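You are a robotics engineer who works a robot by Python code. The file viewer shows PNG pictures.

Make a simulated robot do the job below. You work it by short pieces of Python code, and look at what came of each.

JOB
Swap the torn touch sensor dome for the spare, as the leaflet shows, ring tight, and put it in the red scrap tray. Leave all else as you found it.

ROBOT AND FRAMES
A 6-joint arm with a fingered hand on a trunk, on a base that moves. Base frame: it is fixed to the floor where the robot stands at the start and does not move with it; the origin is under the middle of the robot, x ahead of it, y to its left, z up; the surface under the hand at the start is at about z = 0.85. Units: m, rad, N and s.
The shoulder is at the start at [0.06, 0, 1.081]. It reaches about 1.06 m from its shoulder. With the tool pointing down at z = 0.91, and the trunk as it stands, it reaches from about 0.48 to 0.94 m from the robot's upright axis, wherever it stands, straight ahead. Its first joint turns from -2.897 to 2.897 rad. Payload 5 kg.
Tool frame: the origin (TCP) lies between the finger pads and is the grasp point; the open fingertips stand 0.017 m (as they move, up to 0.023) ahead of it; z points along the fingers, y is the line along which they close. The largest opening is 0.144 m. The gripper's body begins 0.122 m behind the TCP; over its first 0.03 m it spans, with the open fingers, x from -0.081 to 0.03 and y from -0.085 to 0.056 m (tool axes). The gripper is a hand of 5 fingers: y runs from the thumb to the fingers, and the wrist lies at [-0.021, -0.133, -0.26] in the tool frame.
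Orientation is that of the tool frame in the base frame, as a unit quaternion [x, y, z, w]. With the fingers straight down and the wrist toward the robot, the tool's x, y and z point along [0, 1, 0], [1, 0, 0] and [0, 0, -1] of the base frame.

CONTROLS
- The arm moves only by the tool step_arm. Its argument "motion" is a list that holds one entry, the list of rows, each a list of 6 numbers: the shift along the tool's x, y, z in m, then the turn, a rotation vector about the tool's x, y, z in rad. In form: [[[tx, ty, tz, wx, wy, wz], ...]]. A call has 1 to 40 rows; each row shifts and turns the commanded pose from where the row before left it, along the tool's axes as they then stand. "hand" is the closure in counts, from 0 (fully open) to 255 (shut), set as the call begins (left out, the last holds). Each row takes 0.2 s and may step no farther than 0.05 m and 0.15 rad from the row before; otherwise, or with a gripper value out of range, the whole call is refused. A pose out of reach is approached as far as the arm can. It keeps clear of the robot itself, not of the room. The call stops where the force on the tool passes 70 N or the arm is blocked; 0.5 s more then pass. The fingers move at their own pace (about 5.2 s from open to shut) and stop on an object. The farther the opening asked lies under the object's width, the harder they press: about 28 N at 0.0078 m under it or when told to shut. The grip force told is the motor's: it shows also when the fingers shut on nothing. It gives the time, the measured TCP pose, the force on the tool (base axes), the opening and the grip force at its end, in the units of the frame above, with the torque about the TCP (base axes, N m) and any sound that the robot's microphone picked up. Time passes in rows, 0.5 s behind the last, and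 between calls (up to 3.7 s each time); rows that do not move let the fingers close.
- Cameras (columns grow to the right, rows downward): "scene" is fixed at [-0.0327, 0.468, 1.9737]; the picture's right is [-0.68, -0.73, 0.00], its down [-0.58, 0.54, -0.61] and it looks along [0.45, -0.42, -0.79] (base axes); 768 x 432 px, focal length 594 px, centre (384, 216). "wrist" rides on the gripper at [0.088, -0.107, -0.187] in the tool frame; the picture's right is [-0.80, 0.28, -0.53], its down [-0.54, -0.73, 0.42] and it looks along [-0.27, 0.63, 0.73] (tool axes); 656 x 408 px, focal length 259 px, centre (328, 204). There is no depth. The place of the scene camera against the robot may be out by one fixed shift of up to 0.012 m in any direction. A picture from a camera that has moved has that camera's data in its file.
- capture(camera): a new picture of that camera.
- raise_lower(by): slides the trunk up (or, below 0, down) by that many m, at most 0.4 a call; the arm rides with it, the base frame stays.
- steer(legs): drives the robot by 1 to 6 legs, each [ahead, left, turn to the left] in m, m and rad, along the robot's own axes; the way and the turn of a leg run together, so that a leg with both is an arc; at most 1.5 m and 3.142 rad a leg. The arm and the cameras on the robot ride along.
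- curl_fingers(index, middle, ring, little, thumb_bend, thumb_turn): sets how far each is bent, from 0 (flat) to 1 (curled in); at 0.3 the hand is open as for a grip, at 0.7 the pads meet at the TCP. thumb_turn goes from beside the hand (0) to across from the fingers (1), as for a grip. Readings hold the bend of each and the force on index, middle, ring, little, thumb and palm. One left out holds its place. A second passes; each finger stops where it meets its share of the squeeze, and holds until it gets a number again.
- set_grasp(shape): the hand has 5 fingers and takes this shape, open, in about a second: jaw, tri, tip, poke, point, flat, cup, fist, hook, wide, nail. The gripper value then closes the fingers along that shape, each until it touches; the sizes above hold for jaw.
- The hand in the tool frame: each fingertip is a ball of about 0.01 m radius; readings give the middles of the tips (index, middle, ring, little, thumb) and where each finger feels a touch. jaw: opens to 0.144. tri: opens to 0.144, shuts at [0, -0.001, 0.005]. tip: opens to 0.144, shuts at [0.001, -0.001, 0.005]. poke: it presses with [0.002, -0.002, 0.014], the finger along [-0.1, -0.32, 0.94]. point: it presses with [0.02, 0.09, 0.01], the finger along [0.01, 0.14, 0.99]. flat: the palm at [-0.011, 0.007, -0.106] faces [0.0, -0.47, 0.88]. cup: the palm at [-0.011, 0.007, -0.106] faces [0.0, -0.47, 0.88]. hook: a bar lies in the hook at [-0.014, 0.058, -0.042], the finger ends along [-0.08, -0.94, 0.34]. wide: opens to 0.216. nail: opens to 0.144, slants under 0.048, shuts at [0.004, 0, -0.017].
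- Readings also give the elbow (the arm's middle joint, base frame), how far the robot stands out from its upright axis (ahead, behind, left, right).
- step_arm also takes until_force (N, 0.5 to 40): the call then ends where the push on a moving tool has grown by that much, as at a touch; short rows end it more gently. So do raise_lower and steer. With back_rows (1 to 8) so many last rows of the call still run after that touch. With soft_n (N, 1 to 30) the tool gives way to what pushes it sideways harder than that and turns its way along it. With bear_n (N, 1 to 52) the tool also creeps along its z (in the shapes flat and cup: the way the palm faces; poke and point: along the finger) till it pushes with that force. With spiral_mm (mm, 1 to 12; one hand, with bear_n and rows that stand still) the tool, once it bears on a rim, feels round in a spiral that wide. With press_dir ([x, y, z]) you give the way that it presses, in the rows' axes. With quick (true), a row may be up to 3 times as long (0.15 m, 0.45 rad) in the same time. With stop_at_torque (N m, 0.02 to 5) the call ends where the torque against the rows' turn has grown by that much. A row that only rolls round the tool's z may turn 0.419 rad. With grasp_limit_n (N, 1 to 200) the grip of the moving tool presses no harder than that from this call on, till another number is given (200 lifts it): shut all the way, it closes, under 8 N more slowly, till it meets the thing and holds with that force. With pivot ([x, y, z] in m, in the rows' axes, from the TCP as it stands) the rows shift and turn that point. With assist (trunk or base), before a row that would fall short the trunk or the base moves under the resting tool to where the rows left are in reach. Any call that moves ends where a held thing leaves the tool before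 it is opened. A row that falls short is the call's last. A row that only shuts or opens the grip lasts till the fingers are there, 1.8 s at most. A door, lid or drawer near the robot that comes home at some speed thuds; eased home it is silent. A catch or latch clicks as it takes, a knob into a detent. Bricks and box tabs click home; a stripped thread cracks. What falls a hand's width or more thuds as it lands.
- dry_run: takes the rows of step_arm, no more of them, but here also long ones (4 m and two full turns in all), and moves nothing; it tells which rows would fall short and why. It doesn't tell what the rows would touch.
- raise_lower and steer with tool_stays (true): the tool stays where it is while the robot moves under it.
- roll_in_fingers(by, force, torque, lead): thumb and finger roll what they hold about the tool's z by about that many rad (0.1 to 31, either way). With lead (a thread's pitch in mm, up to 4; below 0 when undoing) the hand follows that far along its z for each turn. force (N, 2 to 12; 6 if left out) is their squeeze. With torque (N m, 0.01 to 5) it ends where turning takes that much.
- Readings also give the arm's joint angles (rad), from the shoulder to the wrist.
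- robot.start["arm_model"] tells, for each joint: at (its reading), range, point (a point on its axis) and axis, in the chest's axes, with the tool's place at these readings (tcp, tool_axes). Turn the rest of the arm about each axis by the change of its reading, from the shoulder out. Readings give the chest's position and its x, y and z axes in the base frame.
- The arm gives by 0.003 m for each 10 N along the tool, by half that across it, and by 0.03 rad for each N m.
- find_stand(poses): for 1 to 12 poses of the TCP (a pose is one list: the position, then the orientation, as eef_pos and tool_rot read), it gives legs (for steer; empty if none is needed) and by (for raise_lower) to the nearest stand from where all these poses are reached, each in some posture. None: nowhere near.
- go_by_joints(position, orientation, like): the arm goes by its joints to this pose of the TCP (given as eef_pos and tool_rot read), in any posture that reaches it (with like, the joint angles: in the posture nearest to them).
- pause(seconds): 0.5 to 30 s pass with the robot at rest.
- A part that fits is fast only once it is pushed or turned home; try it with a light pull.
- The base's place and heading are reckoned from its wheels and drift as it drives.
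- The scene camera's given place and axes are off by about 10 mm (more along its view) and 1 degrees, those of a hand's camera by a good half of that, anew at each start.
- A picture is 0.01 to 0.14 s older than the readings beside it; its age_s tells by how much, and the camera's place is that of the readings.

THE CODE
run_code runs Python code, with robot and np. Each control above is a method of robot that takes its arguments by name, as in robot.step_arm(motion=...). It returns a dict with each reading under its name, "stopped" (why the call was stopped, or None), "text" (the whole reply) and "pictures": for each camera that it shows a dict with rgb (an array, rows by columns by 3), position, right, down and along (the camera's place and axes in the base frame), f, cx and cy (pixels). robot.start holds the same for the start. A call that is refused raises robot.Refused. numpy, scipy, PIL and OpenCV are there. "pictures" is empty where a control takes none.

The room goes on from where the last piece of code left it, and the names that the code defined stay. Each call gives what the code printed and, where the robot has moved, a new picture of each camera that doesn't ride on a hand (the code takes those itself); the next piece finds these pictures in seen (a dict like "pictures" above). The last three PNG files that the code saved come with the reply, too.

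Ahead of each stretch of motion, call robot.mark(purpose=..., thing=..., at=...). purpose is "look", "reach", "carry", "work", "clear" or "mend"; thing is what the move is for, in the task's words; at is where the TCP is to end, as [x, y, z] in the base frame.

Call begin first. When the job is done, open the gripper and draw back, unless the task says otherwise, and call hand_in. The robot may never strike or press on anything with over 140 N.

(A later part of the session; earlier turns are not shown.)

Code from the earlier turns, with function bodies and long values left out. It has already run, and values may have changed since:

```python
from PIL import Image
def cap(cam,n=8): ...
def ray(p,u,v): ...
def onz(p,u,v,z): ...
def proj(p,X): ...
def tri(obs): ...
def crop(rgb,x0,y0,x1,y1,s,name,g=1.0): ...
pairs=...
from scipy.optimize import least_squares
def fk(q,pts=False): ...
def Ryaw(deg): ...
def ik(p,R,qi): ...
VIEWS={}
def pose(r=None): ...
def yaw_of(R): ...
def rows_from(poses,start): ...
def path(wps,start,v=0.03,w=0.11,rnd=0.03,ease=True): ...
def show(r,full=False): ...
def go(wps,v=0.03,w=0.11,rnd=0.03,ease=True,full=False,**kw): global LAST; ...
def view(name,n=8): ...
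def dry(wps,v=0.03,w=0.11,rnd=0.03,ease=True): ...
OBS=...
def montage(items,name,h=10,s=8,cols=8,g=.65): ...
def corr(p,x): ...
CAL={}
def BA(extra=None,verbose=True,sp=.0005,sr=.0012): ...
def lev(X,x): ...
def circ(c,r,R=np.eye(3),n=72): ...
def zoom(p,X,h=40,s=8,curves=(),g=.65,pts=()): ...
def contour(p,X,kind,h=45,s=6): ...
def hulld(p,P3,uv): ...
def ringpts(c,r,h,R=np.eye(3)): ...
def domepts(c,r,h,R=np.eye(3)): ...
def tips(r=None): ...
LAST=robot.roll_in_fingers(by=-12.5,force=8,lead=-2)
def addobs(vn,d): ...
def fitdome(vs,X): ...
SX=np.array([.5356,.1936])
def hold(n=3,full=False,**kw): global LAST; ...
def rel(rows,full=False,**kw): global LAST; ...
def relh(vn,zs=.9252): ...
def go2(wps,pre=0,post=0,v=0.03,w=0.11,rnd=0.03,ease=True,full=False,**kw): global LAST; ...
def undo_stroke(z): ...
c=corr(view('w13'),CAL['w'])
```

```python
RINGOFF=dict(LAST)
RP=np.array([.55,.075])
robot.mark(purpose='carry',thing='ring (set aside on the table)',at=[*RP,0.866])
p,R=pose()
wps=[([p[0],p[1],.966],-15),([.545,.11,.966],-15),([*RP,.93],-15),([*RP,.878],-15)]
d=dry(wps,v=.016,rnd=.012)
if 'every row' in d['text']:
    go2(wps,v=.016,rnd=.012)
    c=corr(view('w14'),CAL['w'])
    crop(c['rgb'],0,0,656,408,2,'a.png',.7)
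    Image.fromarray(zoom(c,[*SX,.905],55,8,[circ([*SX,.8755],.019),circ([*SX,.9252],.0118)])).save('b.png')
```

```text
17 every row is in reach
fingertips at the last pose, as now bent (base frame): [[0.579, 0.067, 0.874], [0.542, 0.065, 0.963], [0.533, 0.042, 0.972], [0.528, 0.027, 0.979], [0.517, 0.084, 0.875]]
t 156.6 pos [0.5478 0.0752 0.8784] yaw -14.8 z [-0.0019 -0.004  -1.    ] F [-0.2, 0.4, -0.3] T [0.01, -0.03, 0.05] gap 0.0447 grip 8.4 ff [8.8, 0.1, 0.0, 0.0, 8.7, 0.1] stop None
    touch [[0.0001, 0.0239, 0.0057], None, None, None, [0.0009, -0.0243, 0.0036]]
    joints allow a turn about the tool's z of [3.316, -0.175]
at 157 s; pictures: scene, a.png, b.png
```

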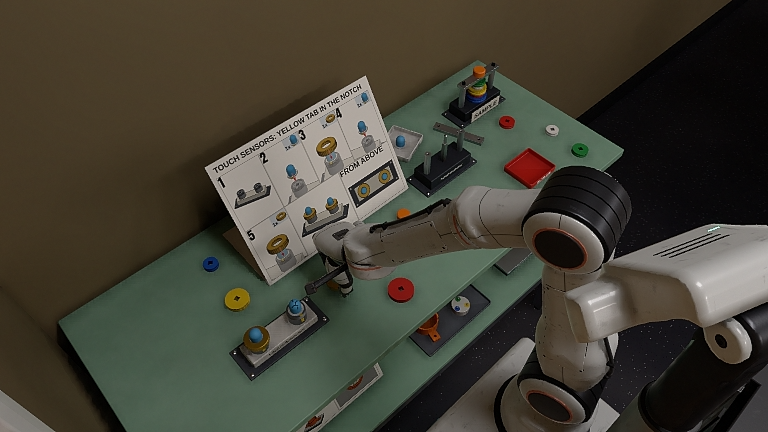

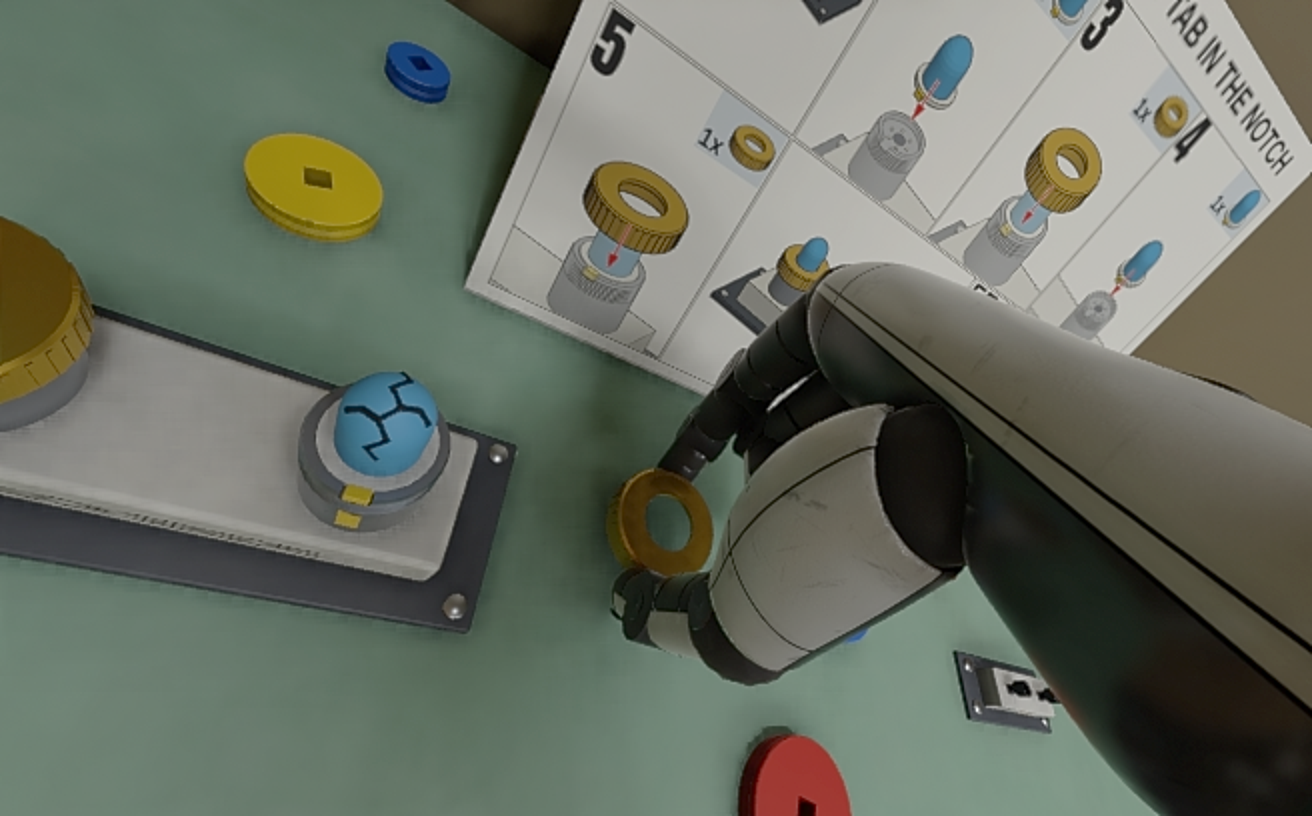

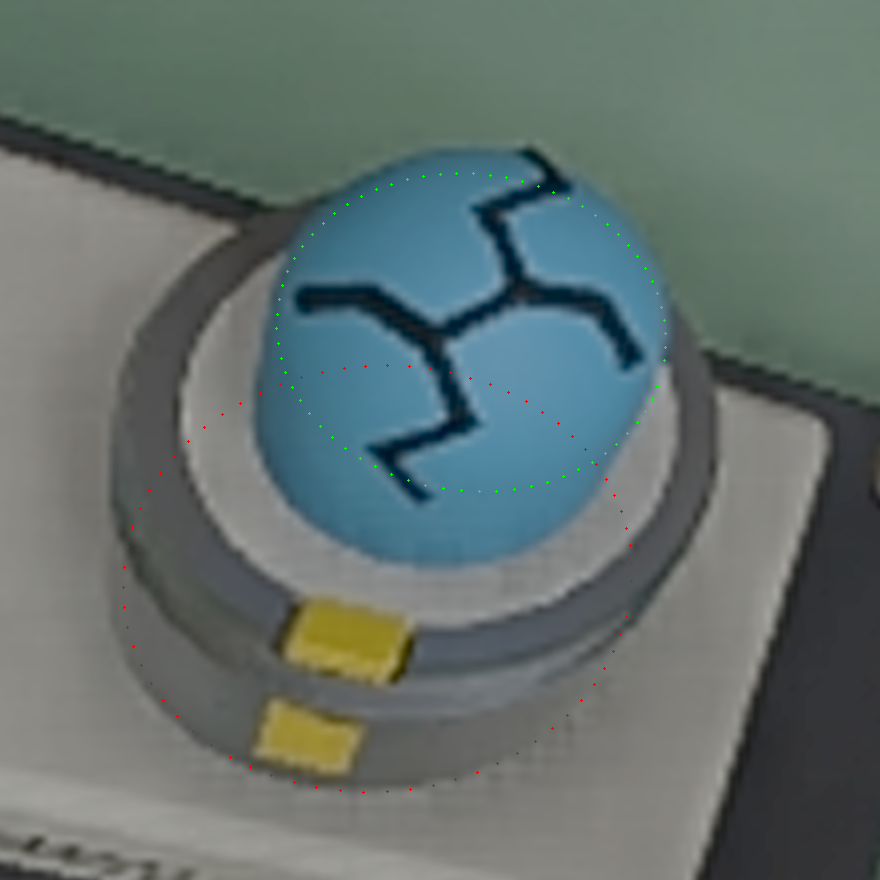

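```python
rel([[0,0,.004,0,0,0]]*2+[[0,0,.002,0,0,0]]*7,until_force=3,full=True)
c=corr(view('w15'),CAL['w'])
Image.fromarray(zoom(c,pose()[0],60,8,pts=tips())).save('a.png')
```

```text
t: 158.2
eef_pos: [0.5489, 0.0744, 0.8676]
tool_rot: [0.792, 0.61, -0.002, 0.001]
force: [-0.7, 0.0, -0.4]
torque: [0.04, 0.0, 0.0]
finger_gap: 0.045
grip_force: 9.0
shape: tip
bend: [0.58, 1.0, 1.0, 1.0, 0.58, 1.0]
finger forces: [8.5, 0.0, 0.0, 0.0, 8.7, 0.0]
fingertips: [[-0.0007, 0.0321, 0.0052], [-0.0123, -0.0039, -0.0843], [-0.0359, -0.0051, -0.0933], [-0.0518, -0.007, -0.0998], [-0.0011, -0.0322, 0.0039]]
touch: [[-0.0004, 0.024, 0.0051], -, -, -, [0.0, -0.0247, 0.0042]]
joint angles: [-0.244, 0.12, 0.0, 2.358, -1.401, 0.354, 1.623]
elbow: [0.1382, 0.0198, 1.4276]
joints allow a turn about the tool's z of: [3.316, -0.175]
trunk travel left (down, up): [-0.49, 0.1]
robot x, y, heading: [-0.0005, -0.0011, -0.003]
stands out: [0.619, 0.319, 0.319, 0.319]
chest position: [0.0012, 0.0015, 1.0804]
chest axes: [[1.0, 0.0, -0.0007], [0.0, 1.0, -0.0006], [0.0007, 0.0006, 1.0]]
stopped in row 6: the force on the tool changed by as much as was asked; the commanded pose now lies on the row's line, as far along as the tool got
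at 158 s; pictures: scene, a.png
```

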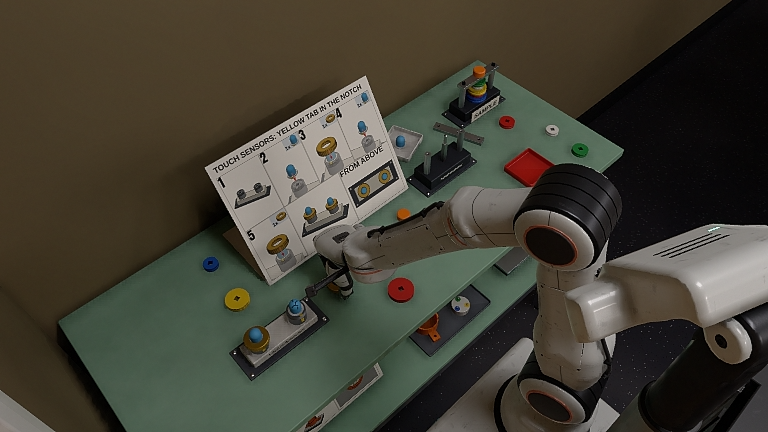

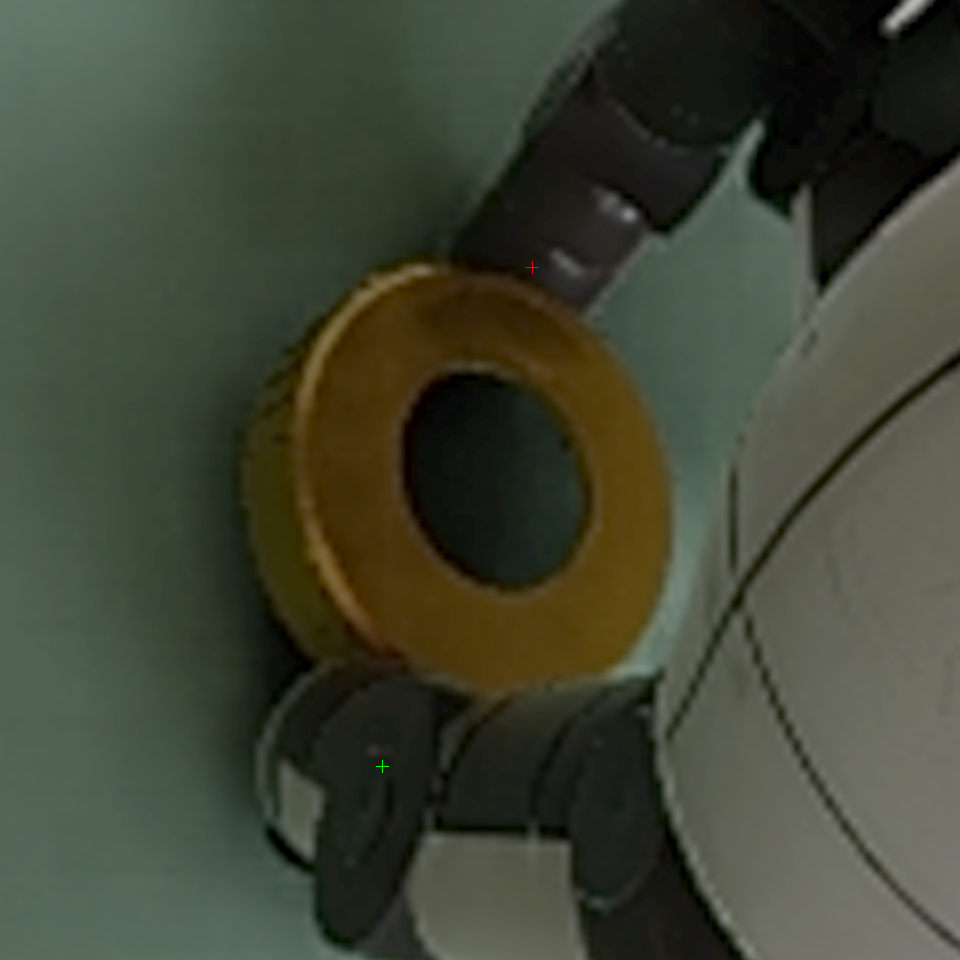

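```python
RINGDOWN=dict(LAST)
it=[]
for vn in ('w14','w15'):
    c=corr(VIEWS[vn],CAL['w'])
    for k in ('plA','plB','yel','sblue','cr1','cr2','lTR','b1'):
        uv=proj(c,CAL['X'][k]);it.append((k+' '+vn,c['rgb'],*uv))
for vn in ('w7',):
    c=corr(VIEWS[vn],CAL['w'])
    for k in ('plA','plB','yel','red','blue','cr2','plC','b1'):
        uv=proj(c,CAL['X'][k]);it.append((k+' '+vn,c['rgb'],*uv))
montage(it,'a.png')
C=CAL['c']
SPX=tri([(C['s'],400.5,139.5),(C['w0'],330.9,132.3)]);print(SPX)
Sall=dict(C['s']);Sall['rgb']=cap('scene',20)['rgb']
def sat(t,k=3):
    t=t.astype(float);m=t.mean(2,keepdims=True);return np.clip(m+(t-m)*k,0,255).astype(np.uint8)
Image.fromarray(np.hstack([sat(zoom(k,SPX[0]-[0,0,.012],16,18)) for k in (C['w0'],Sall)])).save('b.png')
```

```text
(array([ 0.7654, -0.3222,  0.8755]), [array([ 0. , -0.2]), array([-0.2,  0.1])])
at 158 s; pictures: a.png, b.png
```

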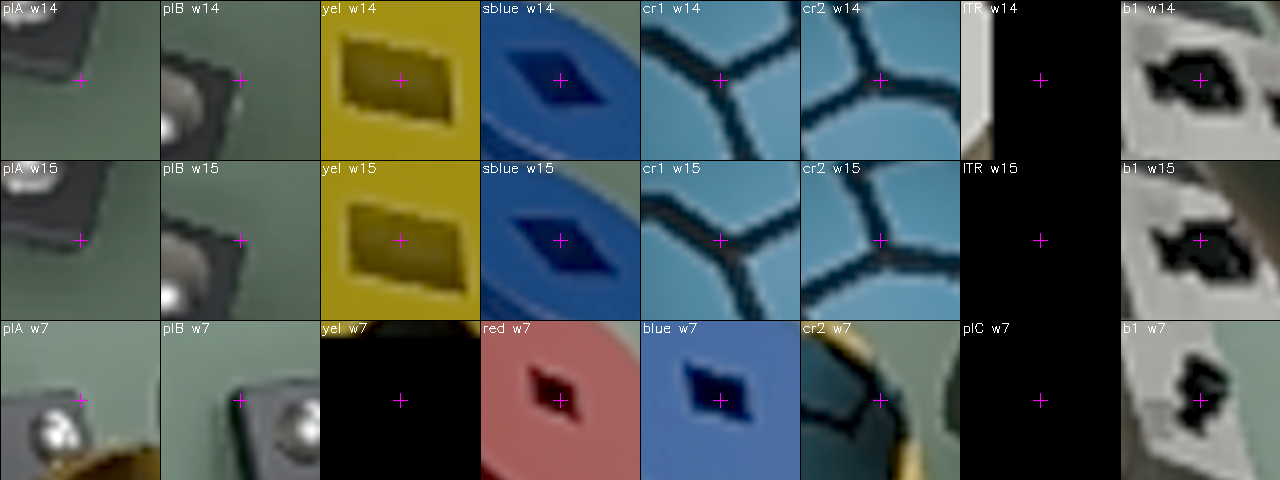

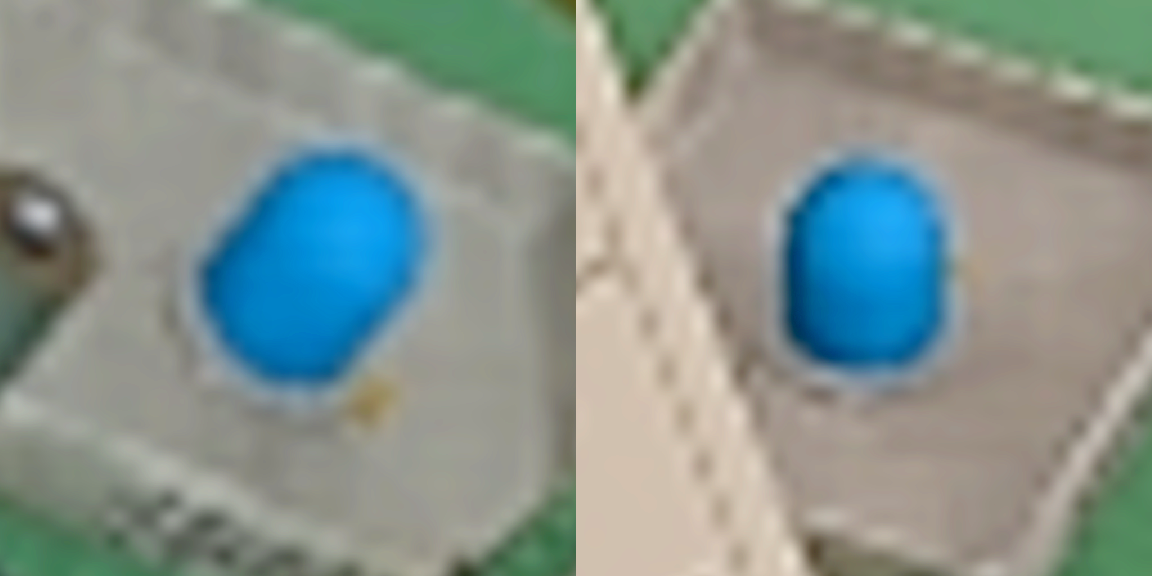

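```python
addobs('w14',{'plA':(1,-3),'plB':(0,-1),'yel':(-3,0),'sblue':(-2,-2),'cr1':(0,1),'cr2':(-8,1),'b1':(-1,1)})
addobs('w15',{'plA':(14,10),'plB':(7,5),'yel':(7,8),'sblue':(6,6),'cr1':(8,10),'cr2':(0,13),'b1':(8,11)})
addobs('w7',{'plA':(-3,-8),'plB':(-7,-11),'red':(-6,-5),'blue':(-1,-6),'b1':(3,-6)})
def lev2(X,x): return lev(X,x)+[(X['plA'][2]-.854)/.002]
BA(lev2,verbose=True,sp=.0006)
C=CAL['c']
DOME=fitdome(['w1','w2','w3','w4'],np.array([*SX,.922]));print(DOME)
c=C['w14'];c0=corr(VIEWS['w14'],CAL['w'])
# pixel picks from the earlier zoom of w14, tied by the crack junction cr1 (433,340)
o=np.array(OBS['cr1']['w14'])-np.array([433,340])/8
def px(l): return o+np.array(l,float)/8
fl=px([(180,410),(195,345),(230,290),(270,255),(190,485),(230,550),(290,595),(430,630),(510,617),(590,580),(650,520),(677,440)])
rim=px([(430,678),(510,668),(590,630),(660,570),(705,495),(717,440),(705,360),(250,215),(190,262),(215,600),(265,642)])
base=px([(253,410),(265,465),(300,518),(360,555),(430,568),(500,560),(560,530)])
for nm,P in (('flange',fl),('rim',rim),('domebase',base)):
    s=least_squares(lambda x:hulld(c,circ([*DOME[:2],x[0]],x[1]),P),[.905,.016],x_scale=.001);print(nm,s.x,np.round(s.fun,1))
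    if nm=='flange':
        ZF=s.x[0];s=least_squares(lambda x:hulld(c,circ([x[0],x[1],ZF],x[2]),P),[*SX,.016],x_scale=.001);FC=s.x;print(FC)
for q in px([(312,597),(412,620),(387,668),(287,645),(298,598),(277,645),(418,632),(405,677)]):
    print(onz(c,*q,ZF)[:2]-FC[:2])
cb_=contour(c,np.array([*SX,.915]),'blue')
s=least_squares(lambda x:hulld(c,domepts([*DOME[:2],x[0]],x[1],x[2]),cb_),[.925,.012,.018],loss='cauchy',f_scale=.4,x_scale=.001);print('dome',s.x)
Xs=SPX[0];cbs={v:contour(k,Xs,'blue',14,10) for v,k in (('w0',C['w0']),('s',C['s']))}
s2=least_squares(lambda x:np.concatenate([hulld(C[v],domepts(x,s.x[1],s.x[2]),cbs[v]) for v in cbs]),Xs,x_scale=.001);SP=s2.x;print('spare',SP)
t=onz(C['w0'],332.6,142.1,SP[2]-s.x[2])-SP;print(t,np.degrees(np.arctan2(t[1],t[0])))
for k in ('post','shaft','leafbr'): print(k,tri([(C['s'],*pairs[k][0]),(C['w0'],*pairs[k][1])]))
print('post2',onz(C['s'],461,131.5,.945))
for q in ((311.2,114),(345.4,128.2),(347.5,156),(309.5,141)): print('tray',onz(C['w0'],*q,.866))
for q in ((394,125.6),(422.6,135),(408,160)): print('tray',onz(C['s'],*q,.866))
for q in ((504.5,167),(529,148.5),(555,165.5),(531,186)): print('red',onz(C['s'],*q,.866))
```

```text
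cost 47.27436238514625 wrist [-0.0014 -0.0009 -0.0028  0.0049 -0.0091  0.0071] [0.0011 0.0009 0.0015 0.0017 0.0015 0.0014]
scene [-0.0019 -0.0077  0.0089  0.0072 -0.0068 -0.0012] [0.0044 0.0055 0.0029 0.004  0.0032 0.0019]
[[ 0.0001  0.0001 -0.      0.0002  0.      0.0011]
 [-0.0002 -0.0006 -0.0003  0.0009  0.0001  0.0004]
 [ 0.0002  0.     -0.0001 -0.0008  0.0003  0.    ]
 [-0.0003 -0.0005  0.0001  0.0006 -0.0011 -0.0001]
 [ 0.0009  0.0006 -0.0008 -0.0001  0.0023 -0.0023]
 [-0.     -0.0002  0.0008 -0.0012 -0.0006 -0.0008]
 [-0.0004  0.0008  0.0008  0.     -0.0002  0.0001]
 [-0.0001 -0.0001 -0.0001  0.0003 -0.0002  0.0007]
 [-0.0002 -0.0002 -0.0002 -0.0001 -0.0001  0.0012]
 [ 0.0001  0.0001 -0.0001  0.0001 -0.0001 -0.0006]]
plA [0.4956 0.1419 0.854 ] [0.0005 0.0005 0.0018] {'w1': [-0.2, 0.1], 'w2': [0.7, -0.1], 'w3': [0.1, 0.1], 's': [0.2, -0.5], 'w14': [0.0, 0.2], 'w15': [-0.7, -0.2], 'w7': [-0.2, -0.1]}
plB [0.5743 0.1411 0.854 ] [0.0005 0.0004 0.0018] {'w0': [0.1, -0.6], 'w1': [0.5, 0.1], 'w2': [-0.0, 0.4], 'w3': [0.3, -0.2], 's': [0.0, 0.1], 'w4': [-0.2, -0.2], 'w5': [-0.1, 0.1], 'w14': [-0.1, -0.0], 'w15': [-0.1, 0.2], 'w7': [0.2, 0.2]}
plC [0.5772 0.3399 0.8538] [0.0006 0.0006 0.0018] {'w3': [-0.2, -0.0], 's': [-0.0, -0.3], 'w4': [0.2, 0.4], 'w5': [0.0, -0.1], 'w6': [-0.0, -0.2]}
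plD [0.4975 0.3407 0.854 ] [0.0007 0.0007 0.0018] {'w2': [-0.1, 0.4], 's': [-0.1, -0.1], 'w6': [-0.0, -0.2]}
yel [0.6674 0.2577 0.8611] [0.0006 0.0005 0.0018] {'w1': [0.1, 0.0], 'w2': [-0.1, -0.2], 'w3': [0.1, 0.1], 's': [-0.1, 0.5], 'w4': [0.2, -0.1], 'w5': [0.0, -0.1], 'w6': [-0.2, 0.1], 'w14': [0.1, -0.0], 'w15': [-0.1, -0.1]}
sblue [0.7847 0.2493 0.861 ] [0.0008 0.0006 0.0019] {'w2': [0.1, -0.2], 'w3': [-0.1, 0.2], 's': [-0.0, 0.1], 'w4': [0.2, -0.2], 'w5': [-0.1, -0.1], 'w6': [0.1, 0.0], 'w14': [0.0, 0.1], 'w15': [-0.1, 0.0]}
red [ 0.4448 -0.0166  0.8612] [0.0006 0.0006 0.0018] {'w0': [0.2, 0.1], 'w1': [0.1, -0.3], 'w2': [-0.1, -0.0], 's': [0.1, 0.3], 'w7': [0.3, 0.0]}
blue [ 0.5482 -0.0543  0.8613] [0.0006 0.0005 0.0018] {'w0': [-0.1, 0.2], 'w1': [-0.0, -0.1], 's': [0.1, 0.1], 'w7': [-0.1, -0.0]}
lTR [ 0.7947 -0.2364  1.1137] [0.001 0.001 0.002] {'w1': [0.0, -0.2], 'w2': [0.1, -0.0], 'w3': [-0.2, 0.1], 's': [0.1, -0.0]}
cr1 [0.5289 0.1948 0.935 ] [0.0005 0.0005 0.0018] {'w1': [-0.0, 0.0], 'w2': [-0.2, 0.2], 'w3': [-0.0, -0.4], 'w4': [-0.1, -0.2], 'w5': [0.2, -0.1], 'w6': [0.0, 0.1], 'w14': [-0.2, -0.1], 'w15': [0.0, 0.2]}
cr2 [0.533  0.1913 0.9369] [0.0005 0.0005 0.0018] {'w1': [-0.2, -0.1], 'w2': [-0.1, -0.3], 'w3': [0.0, 0.0], 'w4': [-0.4, 0.3], 'w5': [-0.1, 0.4], 'w6': [0.0, 0.2], 'w14': [0.2, -0.0], 'w15': [0.4, -0.2]}
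s1 [ 0.6609 -0.2573  0.8543] [0.0016 0.0009 0.0025] {'w0': [0.0, -0.0], 's': [0.0, 0.0]}
s2 [ 0.5976 -0.2572  0.8548] [0.001  0.0008 0.002 ] {'w0': [0.1, -0.1], 'w1': [-0.2, 0.0], 'w2': [-0.2, 0.2], 's': [-0.0, -0.4]}
b1 [ 0.5113 -0.1996  0.8715] [0.0007 0.0007 0.0019] {'w0': [-0.3, 0.1], 'w1': [-0.1, 0.3], 'w2': [0.2, -0.0], 's': [-0.1, 0.0], 'w14': [-0.0, -0.0], 'w15': [0.1, -0.1], 'w7': [-0.2, 0.0]}
b2 [ 0.5108 -0.2357  0.8713] [0.0008 0.0007 0.002 ] {'w0': [-0.1, 0.2], 'w1': [0.0, -0.0], 'w2': [0.2, -0.1], 's': [-0.1, 0.1]}
[0.5353 0.1929 0.925  0.0118 0.0133]
flange [0.91   0.0163] [-0.2 -0.1  0.3  0.5  0.2  0.4  0.3  0.1 -0.3 -0.5 -0.4 -0.5]
[0.5352 0.1931 0.0162]
rim [0.9095 0.0194] [ 0.4  0.4 -0.5 -1.  -0.8 -0.6 -0.4  1.1  0.7 -0.2  0.8]
domebase [0.91   0.0119] [ 0.1 -0.1  0.2  0.1 -0.1 -0.1 -0.2]
[-0.0155  0.0031]
[-0.0153 -0.0032]
[-0.019  -0.0028]
[-0.0191  0.0034]
[-0.0158  0.0039]
[-0.0192  0.004 ]
[-0.016  -0.0038]
[-0.0193 -0.0041]
dome [0.9258 0.012  0.0158]
spare [ 0.766  -0.3237  0.8727]
[-0.0014 -0.0172 -0.0158] -94.58468244505197
post (array([ 0.6312, -0.2808,  0.953 ]), [array([ 0., -0.]), array([-0.,  0.])])
shaft (array([ 0.6301, -0.3393,  0.974 ]), [array([ 0. , -0.1]), array([-0.1,  0. ])])
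leafbr (array([ 0.6453, -0.2336,  0.854 ]), [array([-0. , -0.1]), array([-0.1,  0.1])])
post2 [ 0.6327 -0.4007  0.945 ]
tray [ 0.7889 -0.2639  0.866 ]
tray [ 0.829  -0.3532  0.866 ]
tray [ 0.7448 -0.3855  0.866 ]
tray [ 0.7078 -0.2916  0.866 ]
tray [ 0.8214 -0.3527  0.866 ]
tray [ 0.7436 -0.3833  0.866 ]
tray [ 0.7052 -0.2917  0.866 ]
red [ 0.5212 -0.4525  0.866 ]
red [ 0.52  -0.549  0.866]
red [ 0.4374 -0.5495  0.866 ]
red [ 0.4357 -0.451   0.866 ]
at 158 s; pictures: none, as the robot has not moved
```

```python
SX=np.array([.5352,.1932])
robot.mark(purpose='clear',thing='ring',at=[.549,.075,.93])
p,R=pose()
hold(1,hand=148)
view('w16')
robot.mark(purpose='reach',thing='torn touch sensor dome',at=[*SX,.928])
wps=[([p[0],p[1],.925],-17),([.543,.125,.966],-40),([*SX,.966],-65)]
d=dry(wps,v=.022,rnd=.018)
if 'every row' in d['text']:
    go2(wps,v=.022,rnd=.018)
    c=corr(view('w17'),CAL['w'])
    crop(c['rgb'],0,0,656,408,2,'a.png',.7)
    c16=corr(VIEWS['w16'],CAL['w'])
    Image.fromarray(np.hstack([zoom(c16,p,45,7),zoom(c,[*SX,.91],45,7,[circ([*SX,.91],.0162),circ([*SX,.9258],.012)],pts=[CAL['X']['cr1'],CAL['X']['cr2']])])).save('b.png')
```

```text
t 159.7 pos [0.5477 0.0754 0.8676] yaw -14.8 z [-0.0019 -0.004  -1.    ] F [-0.9, 0.8, 1.5] T [0.01, 0.02, 0.0] gap 0.0629 grip 9.0 ff [0.8, 0.0, 0.0, 0.1, 1.4, 0.1] stop None
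    mean force [0.05, -0.05, 1.35]
    touch [[0.0044, 0.0448, 0.0165], None, None, None, [0.0052, -0.0467, 0.0167]]
    joints allow a turn about the tool's z of [3.316, -0.175]
13 every row is in reach
fingertips at the last pose, as now bent (base frame): [[0.554, 0.155, 0.961], [0.523, 0.192, 1.033], [0.5, 0.187, 1.045], [0.483, 0.182, 1.054], [0.519, 0.23, 0.962]]
t 160.4 pos [0.5485 0.0751 0.8779] yaw -15.3 z [ 0.0032  0.0024 -1.    ] F [-0.9, -0.7, 0.0] T [-0.01, -0.02, -0.03] gap 0.0602 grip 0.0 ff [0.1, 0.1, 0.1, 0.0, 0.0, 0.0] stop stopped in row 2: the held thing left the tool; the commanded pose is now the measured one
    joints allow a turn about the tool's z of [3.316, -0.175]
    stopped in row 2 the held thing left the tool; the commanded pose is now the measured one
at 160 s; pictures: scene, a.png, b.png
```

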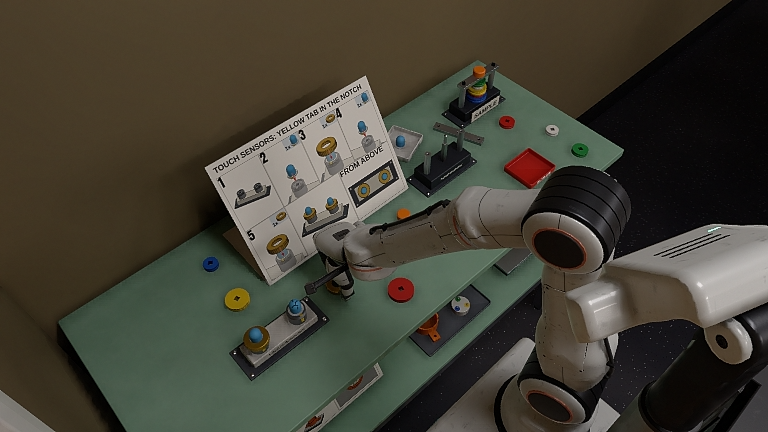

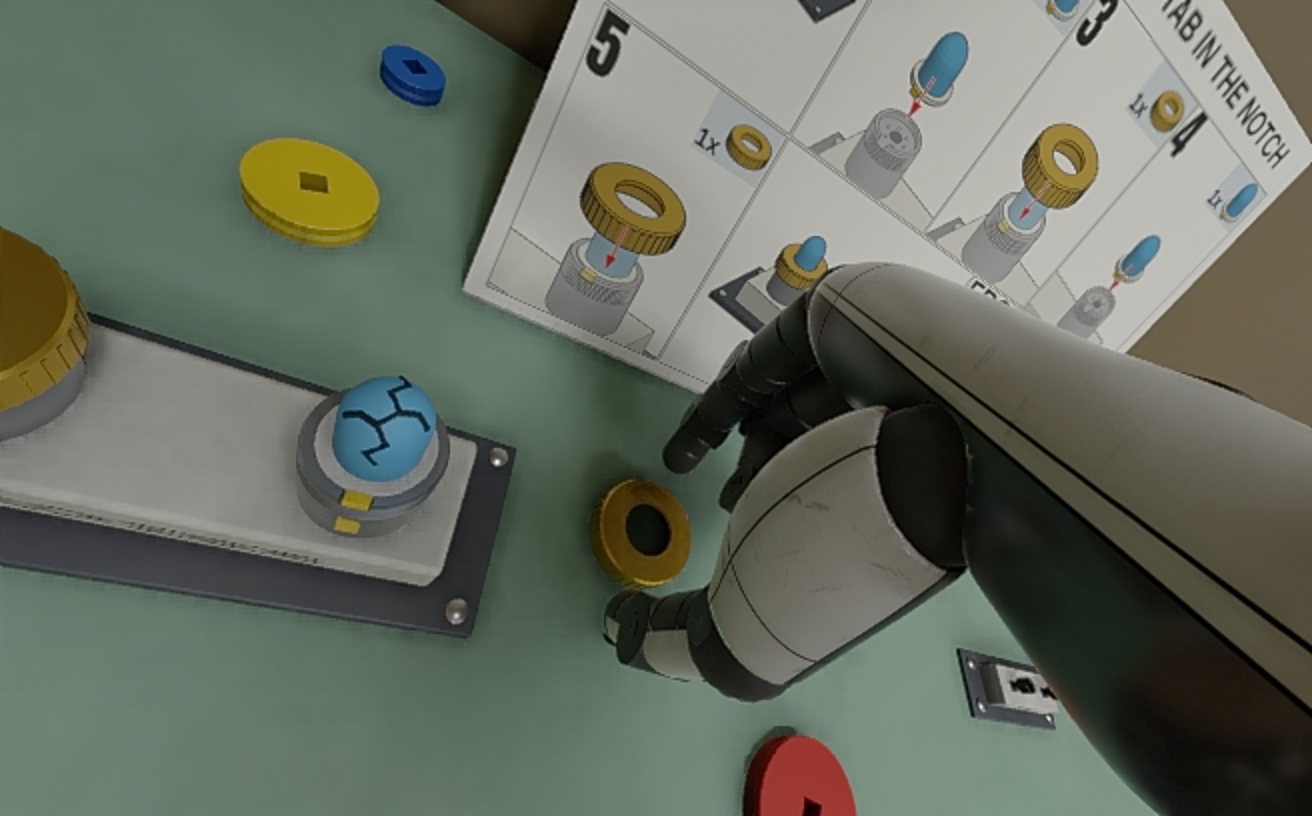

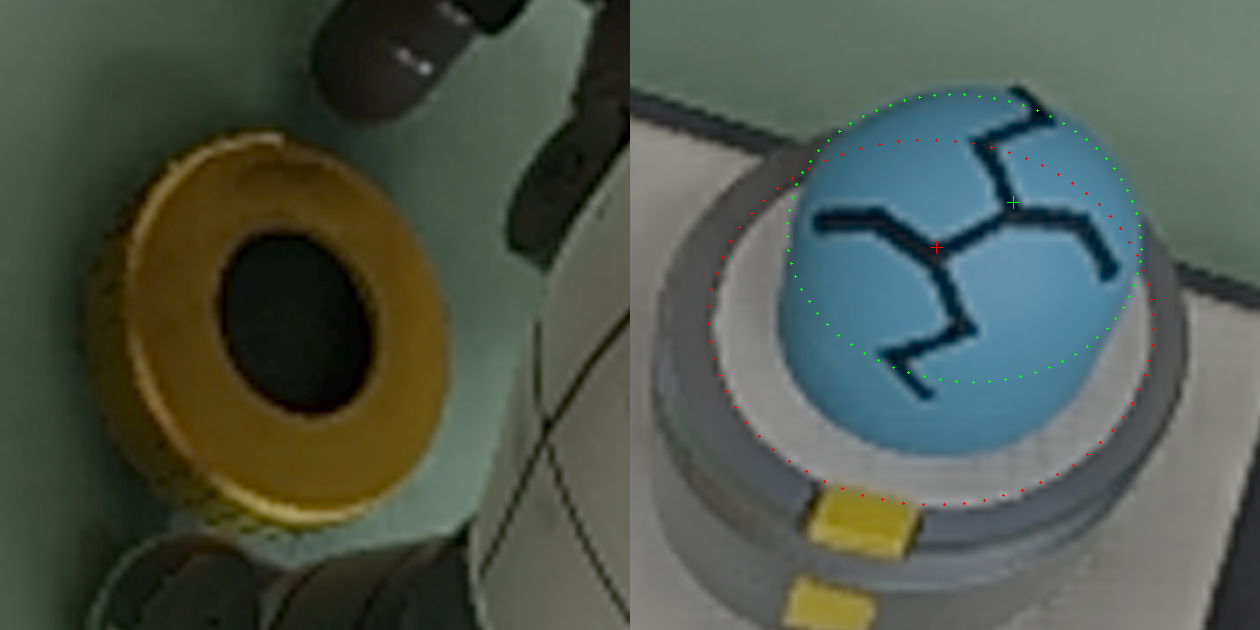

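```python
p,R=pose()
wps=[([p[0],p[1]+.004,.925],-19),([.543,.125,.966],-40),([*SX,.964],-65)]
go2(wps,v=.022,rnd=.018)
c=corr(view('w18'),CAL['w'])
Image.fromarray(zoom(c,[*SX,.91],60,7,[circ([*SX,.91],.0162),circ([*SX,.9258],.012)],pts=[CAL['X']['cr1'],CAL['X']['cr2']])).save('b.png')
print(robot.dry_run(motion=[[[0.]*6]])['text'],tips())
```

```text
t 163.4 pos [0.5357 0.1943 0.9641] yaw -65.2 z [ 0.002   0.0004 -1.    ] F [0.1, -0.7, -0.2] T [-0.01, -0.01, -0.01] gap 0.0599 grip 0.0 ff [0.0, 0.1, 0.0, 0.0, 0.1, 0.0] stop None
    joints allow a turn about the tool's z of [2.269, -1.222]
every row is in reach
fingertips at the last pose, as now bent (base frame): [[0.553, 0.156, 0.959], [0.522, 0.194, 1.031], [0.499, 0.188, 1.043], [0.484, 0.183, 1.052], [0.517, 0.232, 0.96]] [array([0.5536, 0.1564, 0.9578]), array([0.5176, 0.2325, 0.9606])]
at 163 s; pictures: scene, b.png
```

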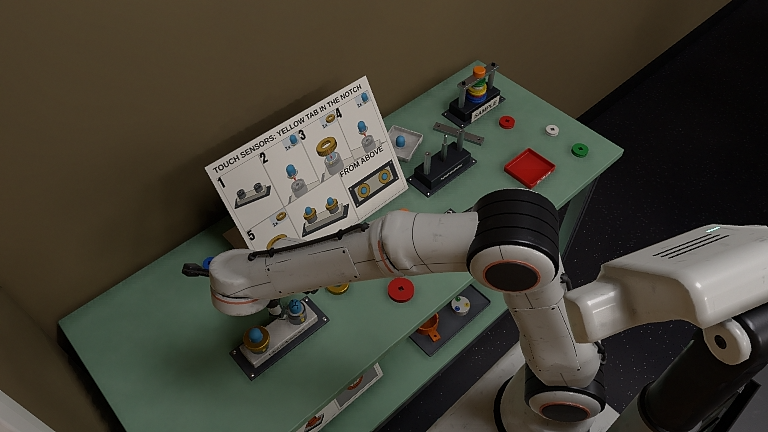

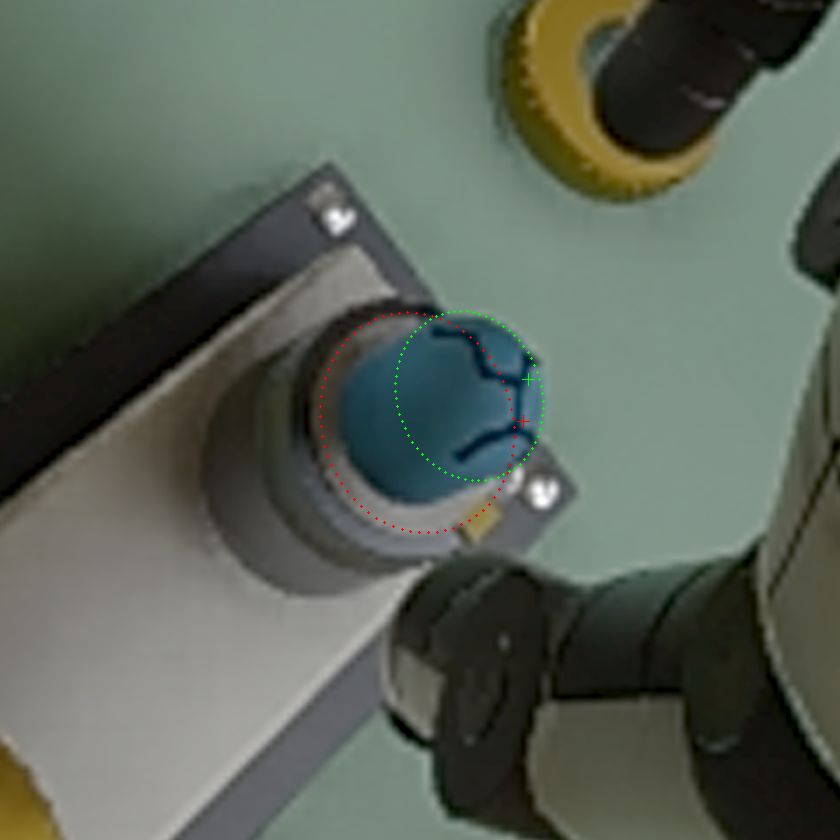

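```python
go2([([*SX,.9285],-65)],v=.011,hand=188)
c1=corr(view('w19'),CAL['w'])
hold(2,True,hand=235,grasp_limit_n=6)
c2=corr(view('w20'),CAL['w'])
Image.fromarray(np.hstack([zoom(k,[*SX,.915],45,7,[circ([*SX,.91],.0162),circ([*SX,.9258],.012)],pts=tips(k['r'])) for k in (c1,c2)])).save('a.png')
```

```text
t 165.1 pos [0.5356 0.1918 0.928 ] yaw -65.2 z [ 0.002   0.0004 -1.    ] F [0.1, 0.4, 0.1] T [0.0, 0.01, -0.03] gap 0.0367 grip 0.0 ff [0.0, 0.1, 0.0, 0.0, 0.0, 0.1] stop None
    joints allow a turn about the tool's z of [2.269, -1.222]
t: 166.4
eef_pos: [0.5349, 0.1924, 0.9289]
tool_rot: [0.977, 0.215, 0.001, 0.0]
force: [-0.5, 0.4, -0.1]
mean force: [-0.26, 0.31, -0.23]
torque: [0.0, 0.01, 0.01]
finger_gap: 0.0215
grip_force: 5.6
shape: tip
bend: [0.64, 0.97, 0.99, 1.0, 0.65, 1.0]
finger forces: [5.0, 0.0, 0.1, 0.1, 5.3, 0.0]
fingertips: [[0.0018, 0.0204, 0.0056], [-0.013, -0.005, -0.0758], [-0.0349, -0.0108, -0.0859], [-0.0513, -0.0101, -0.0959], [0.0007, -0.021, 0.0035]]
touch: [[0.0012, 0.0118, 0.0048], -, -, -, [-0.001, -0.0121, 0.0044]]
joint angles: [-0.651, 0.323, 0.0, 1.894, -1.086, 1.398, 1.742]
elbow: [0.1791, 0.0903, 1.4052]
joints allow a turn about the tool's z of: [2.269, -1.222]
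trunk travel left (down, up): [-0.49, 0.1]
robot x, y, heading: [-0.0005, -0.0011, -0.003]
stands out: [0.588, 0.319, 0.372, 0.319]
chest position: [0.0014, 0.0021, 1.0805]
chest axes: [[1.0, 0.0, -0.0008], [0.0, 1.0, -0.0012], [0.0008, 0.0012, 1.0]]
at 166 s; pictures: scene, a.png
```

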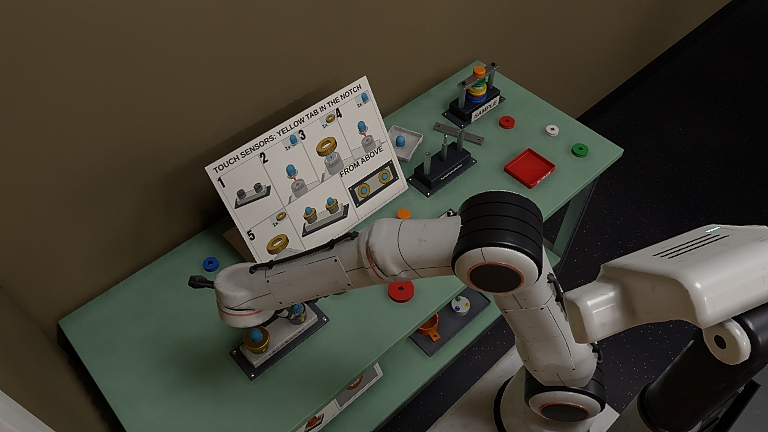

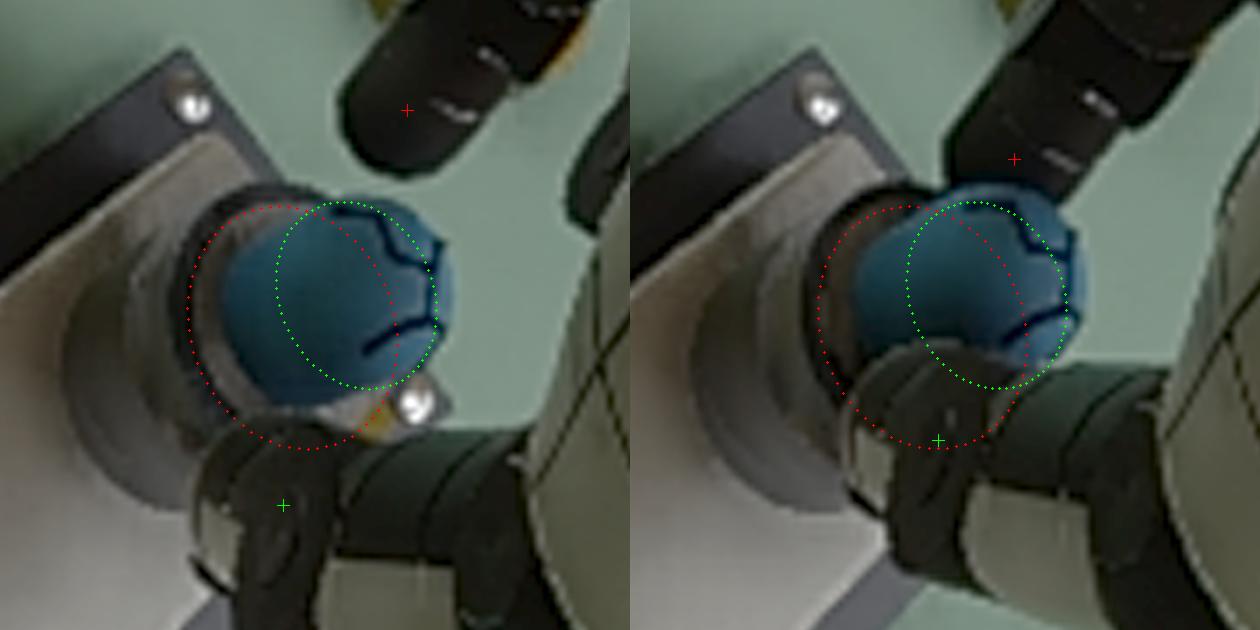

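```python
TORNGRIP=dict(LAST)
RT=np.array([.4786,-.5005])
robot.mark(purpose='carry',thing='torn touch sensor dome to the red scrap tray',at=[*RT,.876])
p,R=pose()
w1=[([p[0],p[1],.962],-65),([.535,.11,.962],-50)]
w2=[([.525,-.2,.962],-30),([*RT,.94],-20),([*RT,.888],-20)]
d=dry(w1+w2)
if 'every row' in d['text']:
    go2(w1,v=.016,rnd=.012)
    c=corr(view('w21'),CAL['w'])
    crop(c['rgb'],160,180,400,380,5,'a.png',.65)
```

```text
29 every row is in reach
fingertips at the last pose, as now bent (base frame): [[0.501, -0.507, 0.883], [0.473, -0.51, 0.965], [0.461, -0.53, 0.975], [0.455, -0.545, 0.984], [0.462, -0.494, 0.884]]
t 168.7 pos [0.536  0.1105 0.9608] yaw -49.9 z [-0.0056 -0.0021 -1.    ] F [-0.6, 0.2, 0.1] T [0.03, 0.01, 0.02] gap 0.0216 grip 6.5 ff [5.2, 0.1, 0.0, 0.0, 5.1, 0.1] stop None
    touch [[0.0019, 0.0111, 0.0045], None, None, None, [-0.001, -0.0112, 0.0032]]
    joints allow a turn about the tool's z of [2.793, -0.873]
at 169 s; pictures: scene, a.png
```

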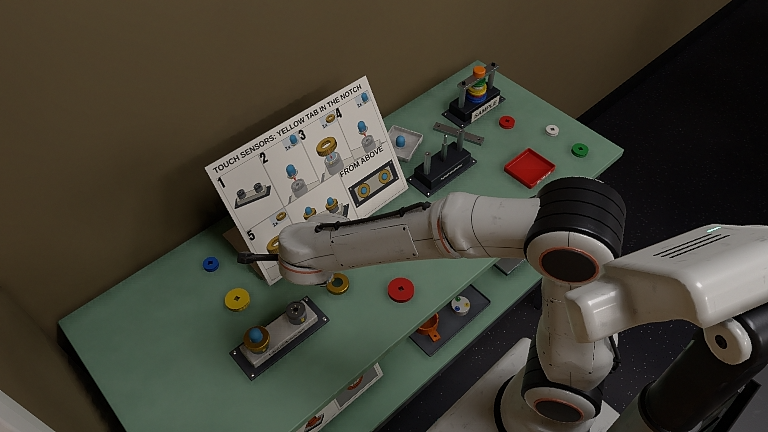

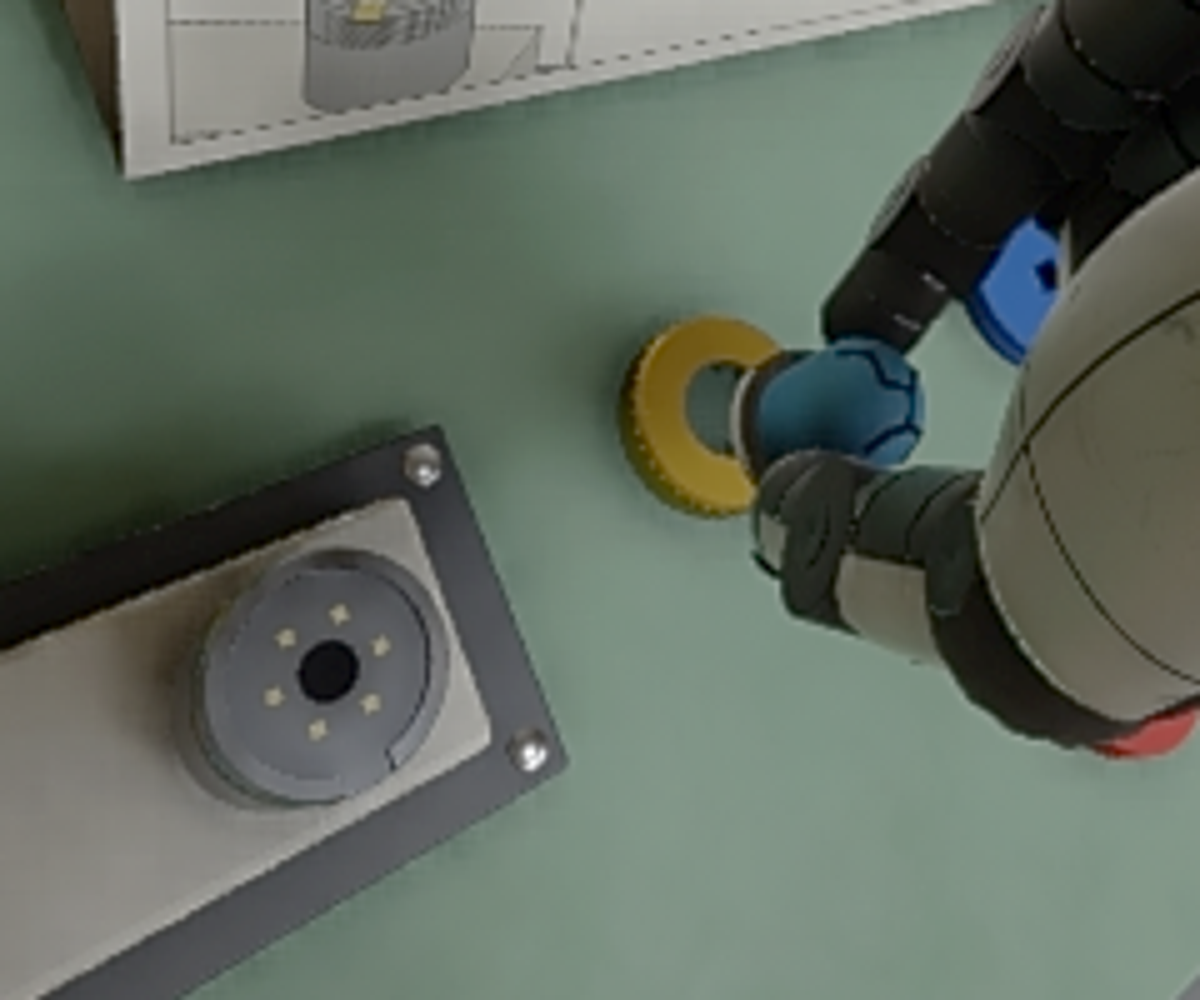

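```python
go2(w2,v=.04,rnd=.03)
c=corr(view('w22'),CAL['w'])
crop(c['rgb'],0,0,656,408,2,'a.png',.7)
p,R=pose()
if LAST['stopped'] is None and np.linalg.norm(p[:2]-RT)<.01:
    rel([[0,0,.004,0,0,0]]*1+[[0,0,.002,0,0,0]]*8,until_force=2.5)
    c=corr(view('w23'),CAL['w'])
    Image.fromarray(zoom(c,pose()[0],70,7)).save('b.png')
```

```text
t 173.7 pos [ 0.4794 -0.5002  0.8886] yaw -19.8 z [ 0.0039 -0.0021 -1.    ] F [0.3, -0.6, 0.3] T [0.02, 0.0, -0.04] gap 0.0221 grip 5.4 ff [5.3, 0.1, 0.1, 0.1, 5.2, 0.0] stop None
    touch [[0.0021, 0.0128, 0.0046], None, None, None, [-0.0012, -0.0111, 0.0034]]
    joints allow a turn about the tool's z of [0.349, -1.571]
t 175.9 pos [ 0.4794 -0.5012  0.8737] yaw -19.8 z [ 0.0056 -0.001  -1.    ] F [0.4, -0.2, 1.2] T [0.0, 0.0, 0.01] gap 0.0214 grip 5.5 ff [5.1, 0.0, 0.0, 0.0, 4.8, 0.1] stop stopped in row 9: the force on the tool changed by as much as was asked; the commanded pose now lies on the row's line, as far along as the tool got
    touch [[0.0017, 0.0121, 0.0041], None, None, None, [-0.0013, -0.0117, 0.0031]]
    joints allow a turn about the tool's z of [0.349, -1.571]
    stopped in row 9 the force on the tool changed by as much as was asked; the commanded pose now lies on the row's line, as far along as the tool got
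at 176 s; pictures: scene, a.png, b.png
```

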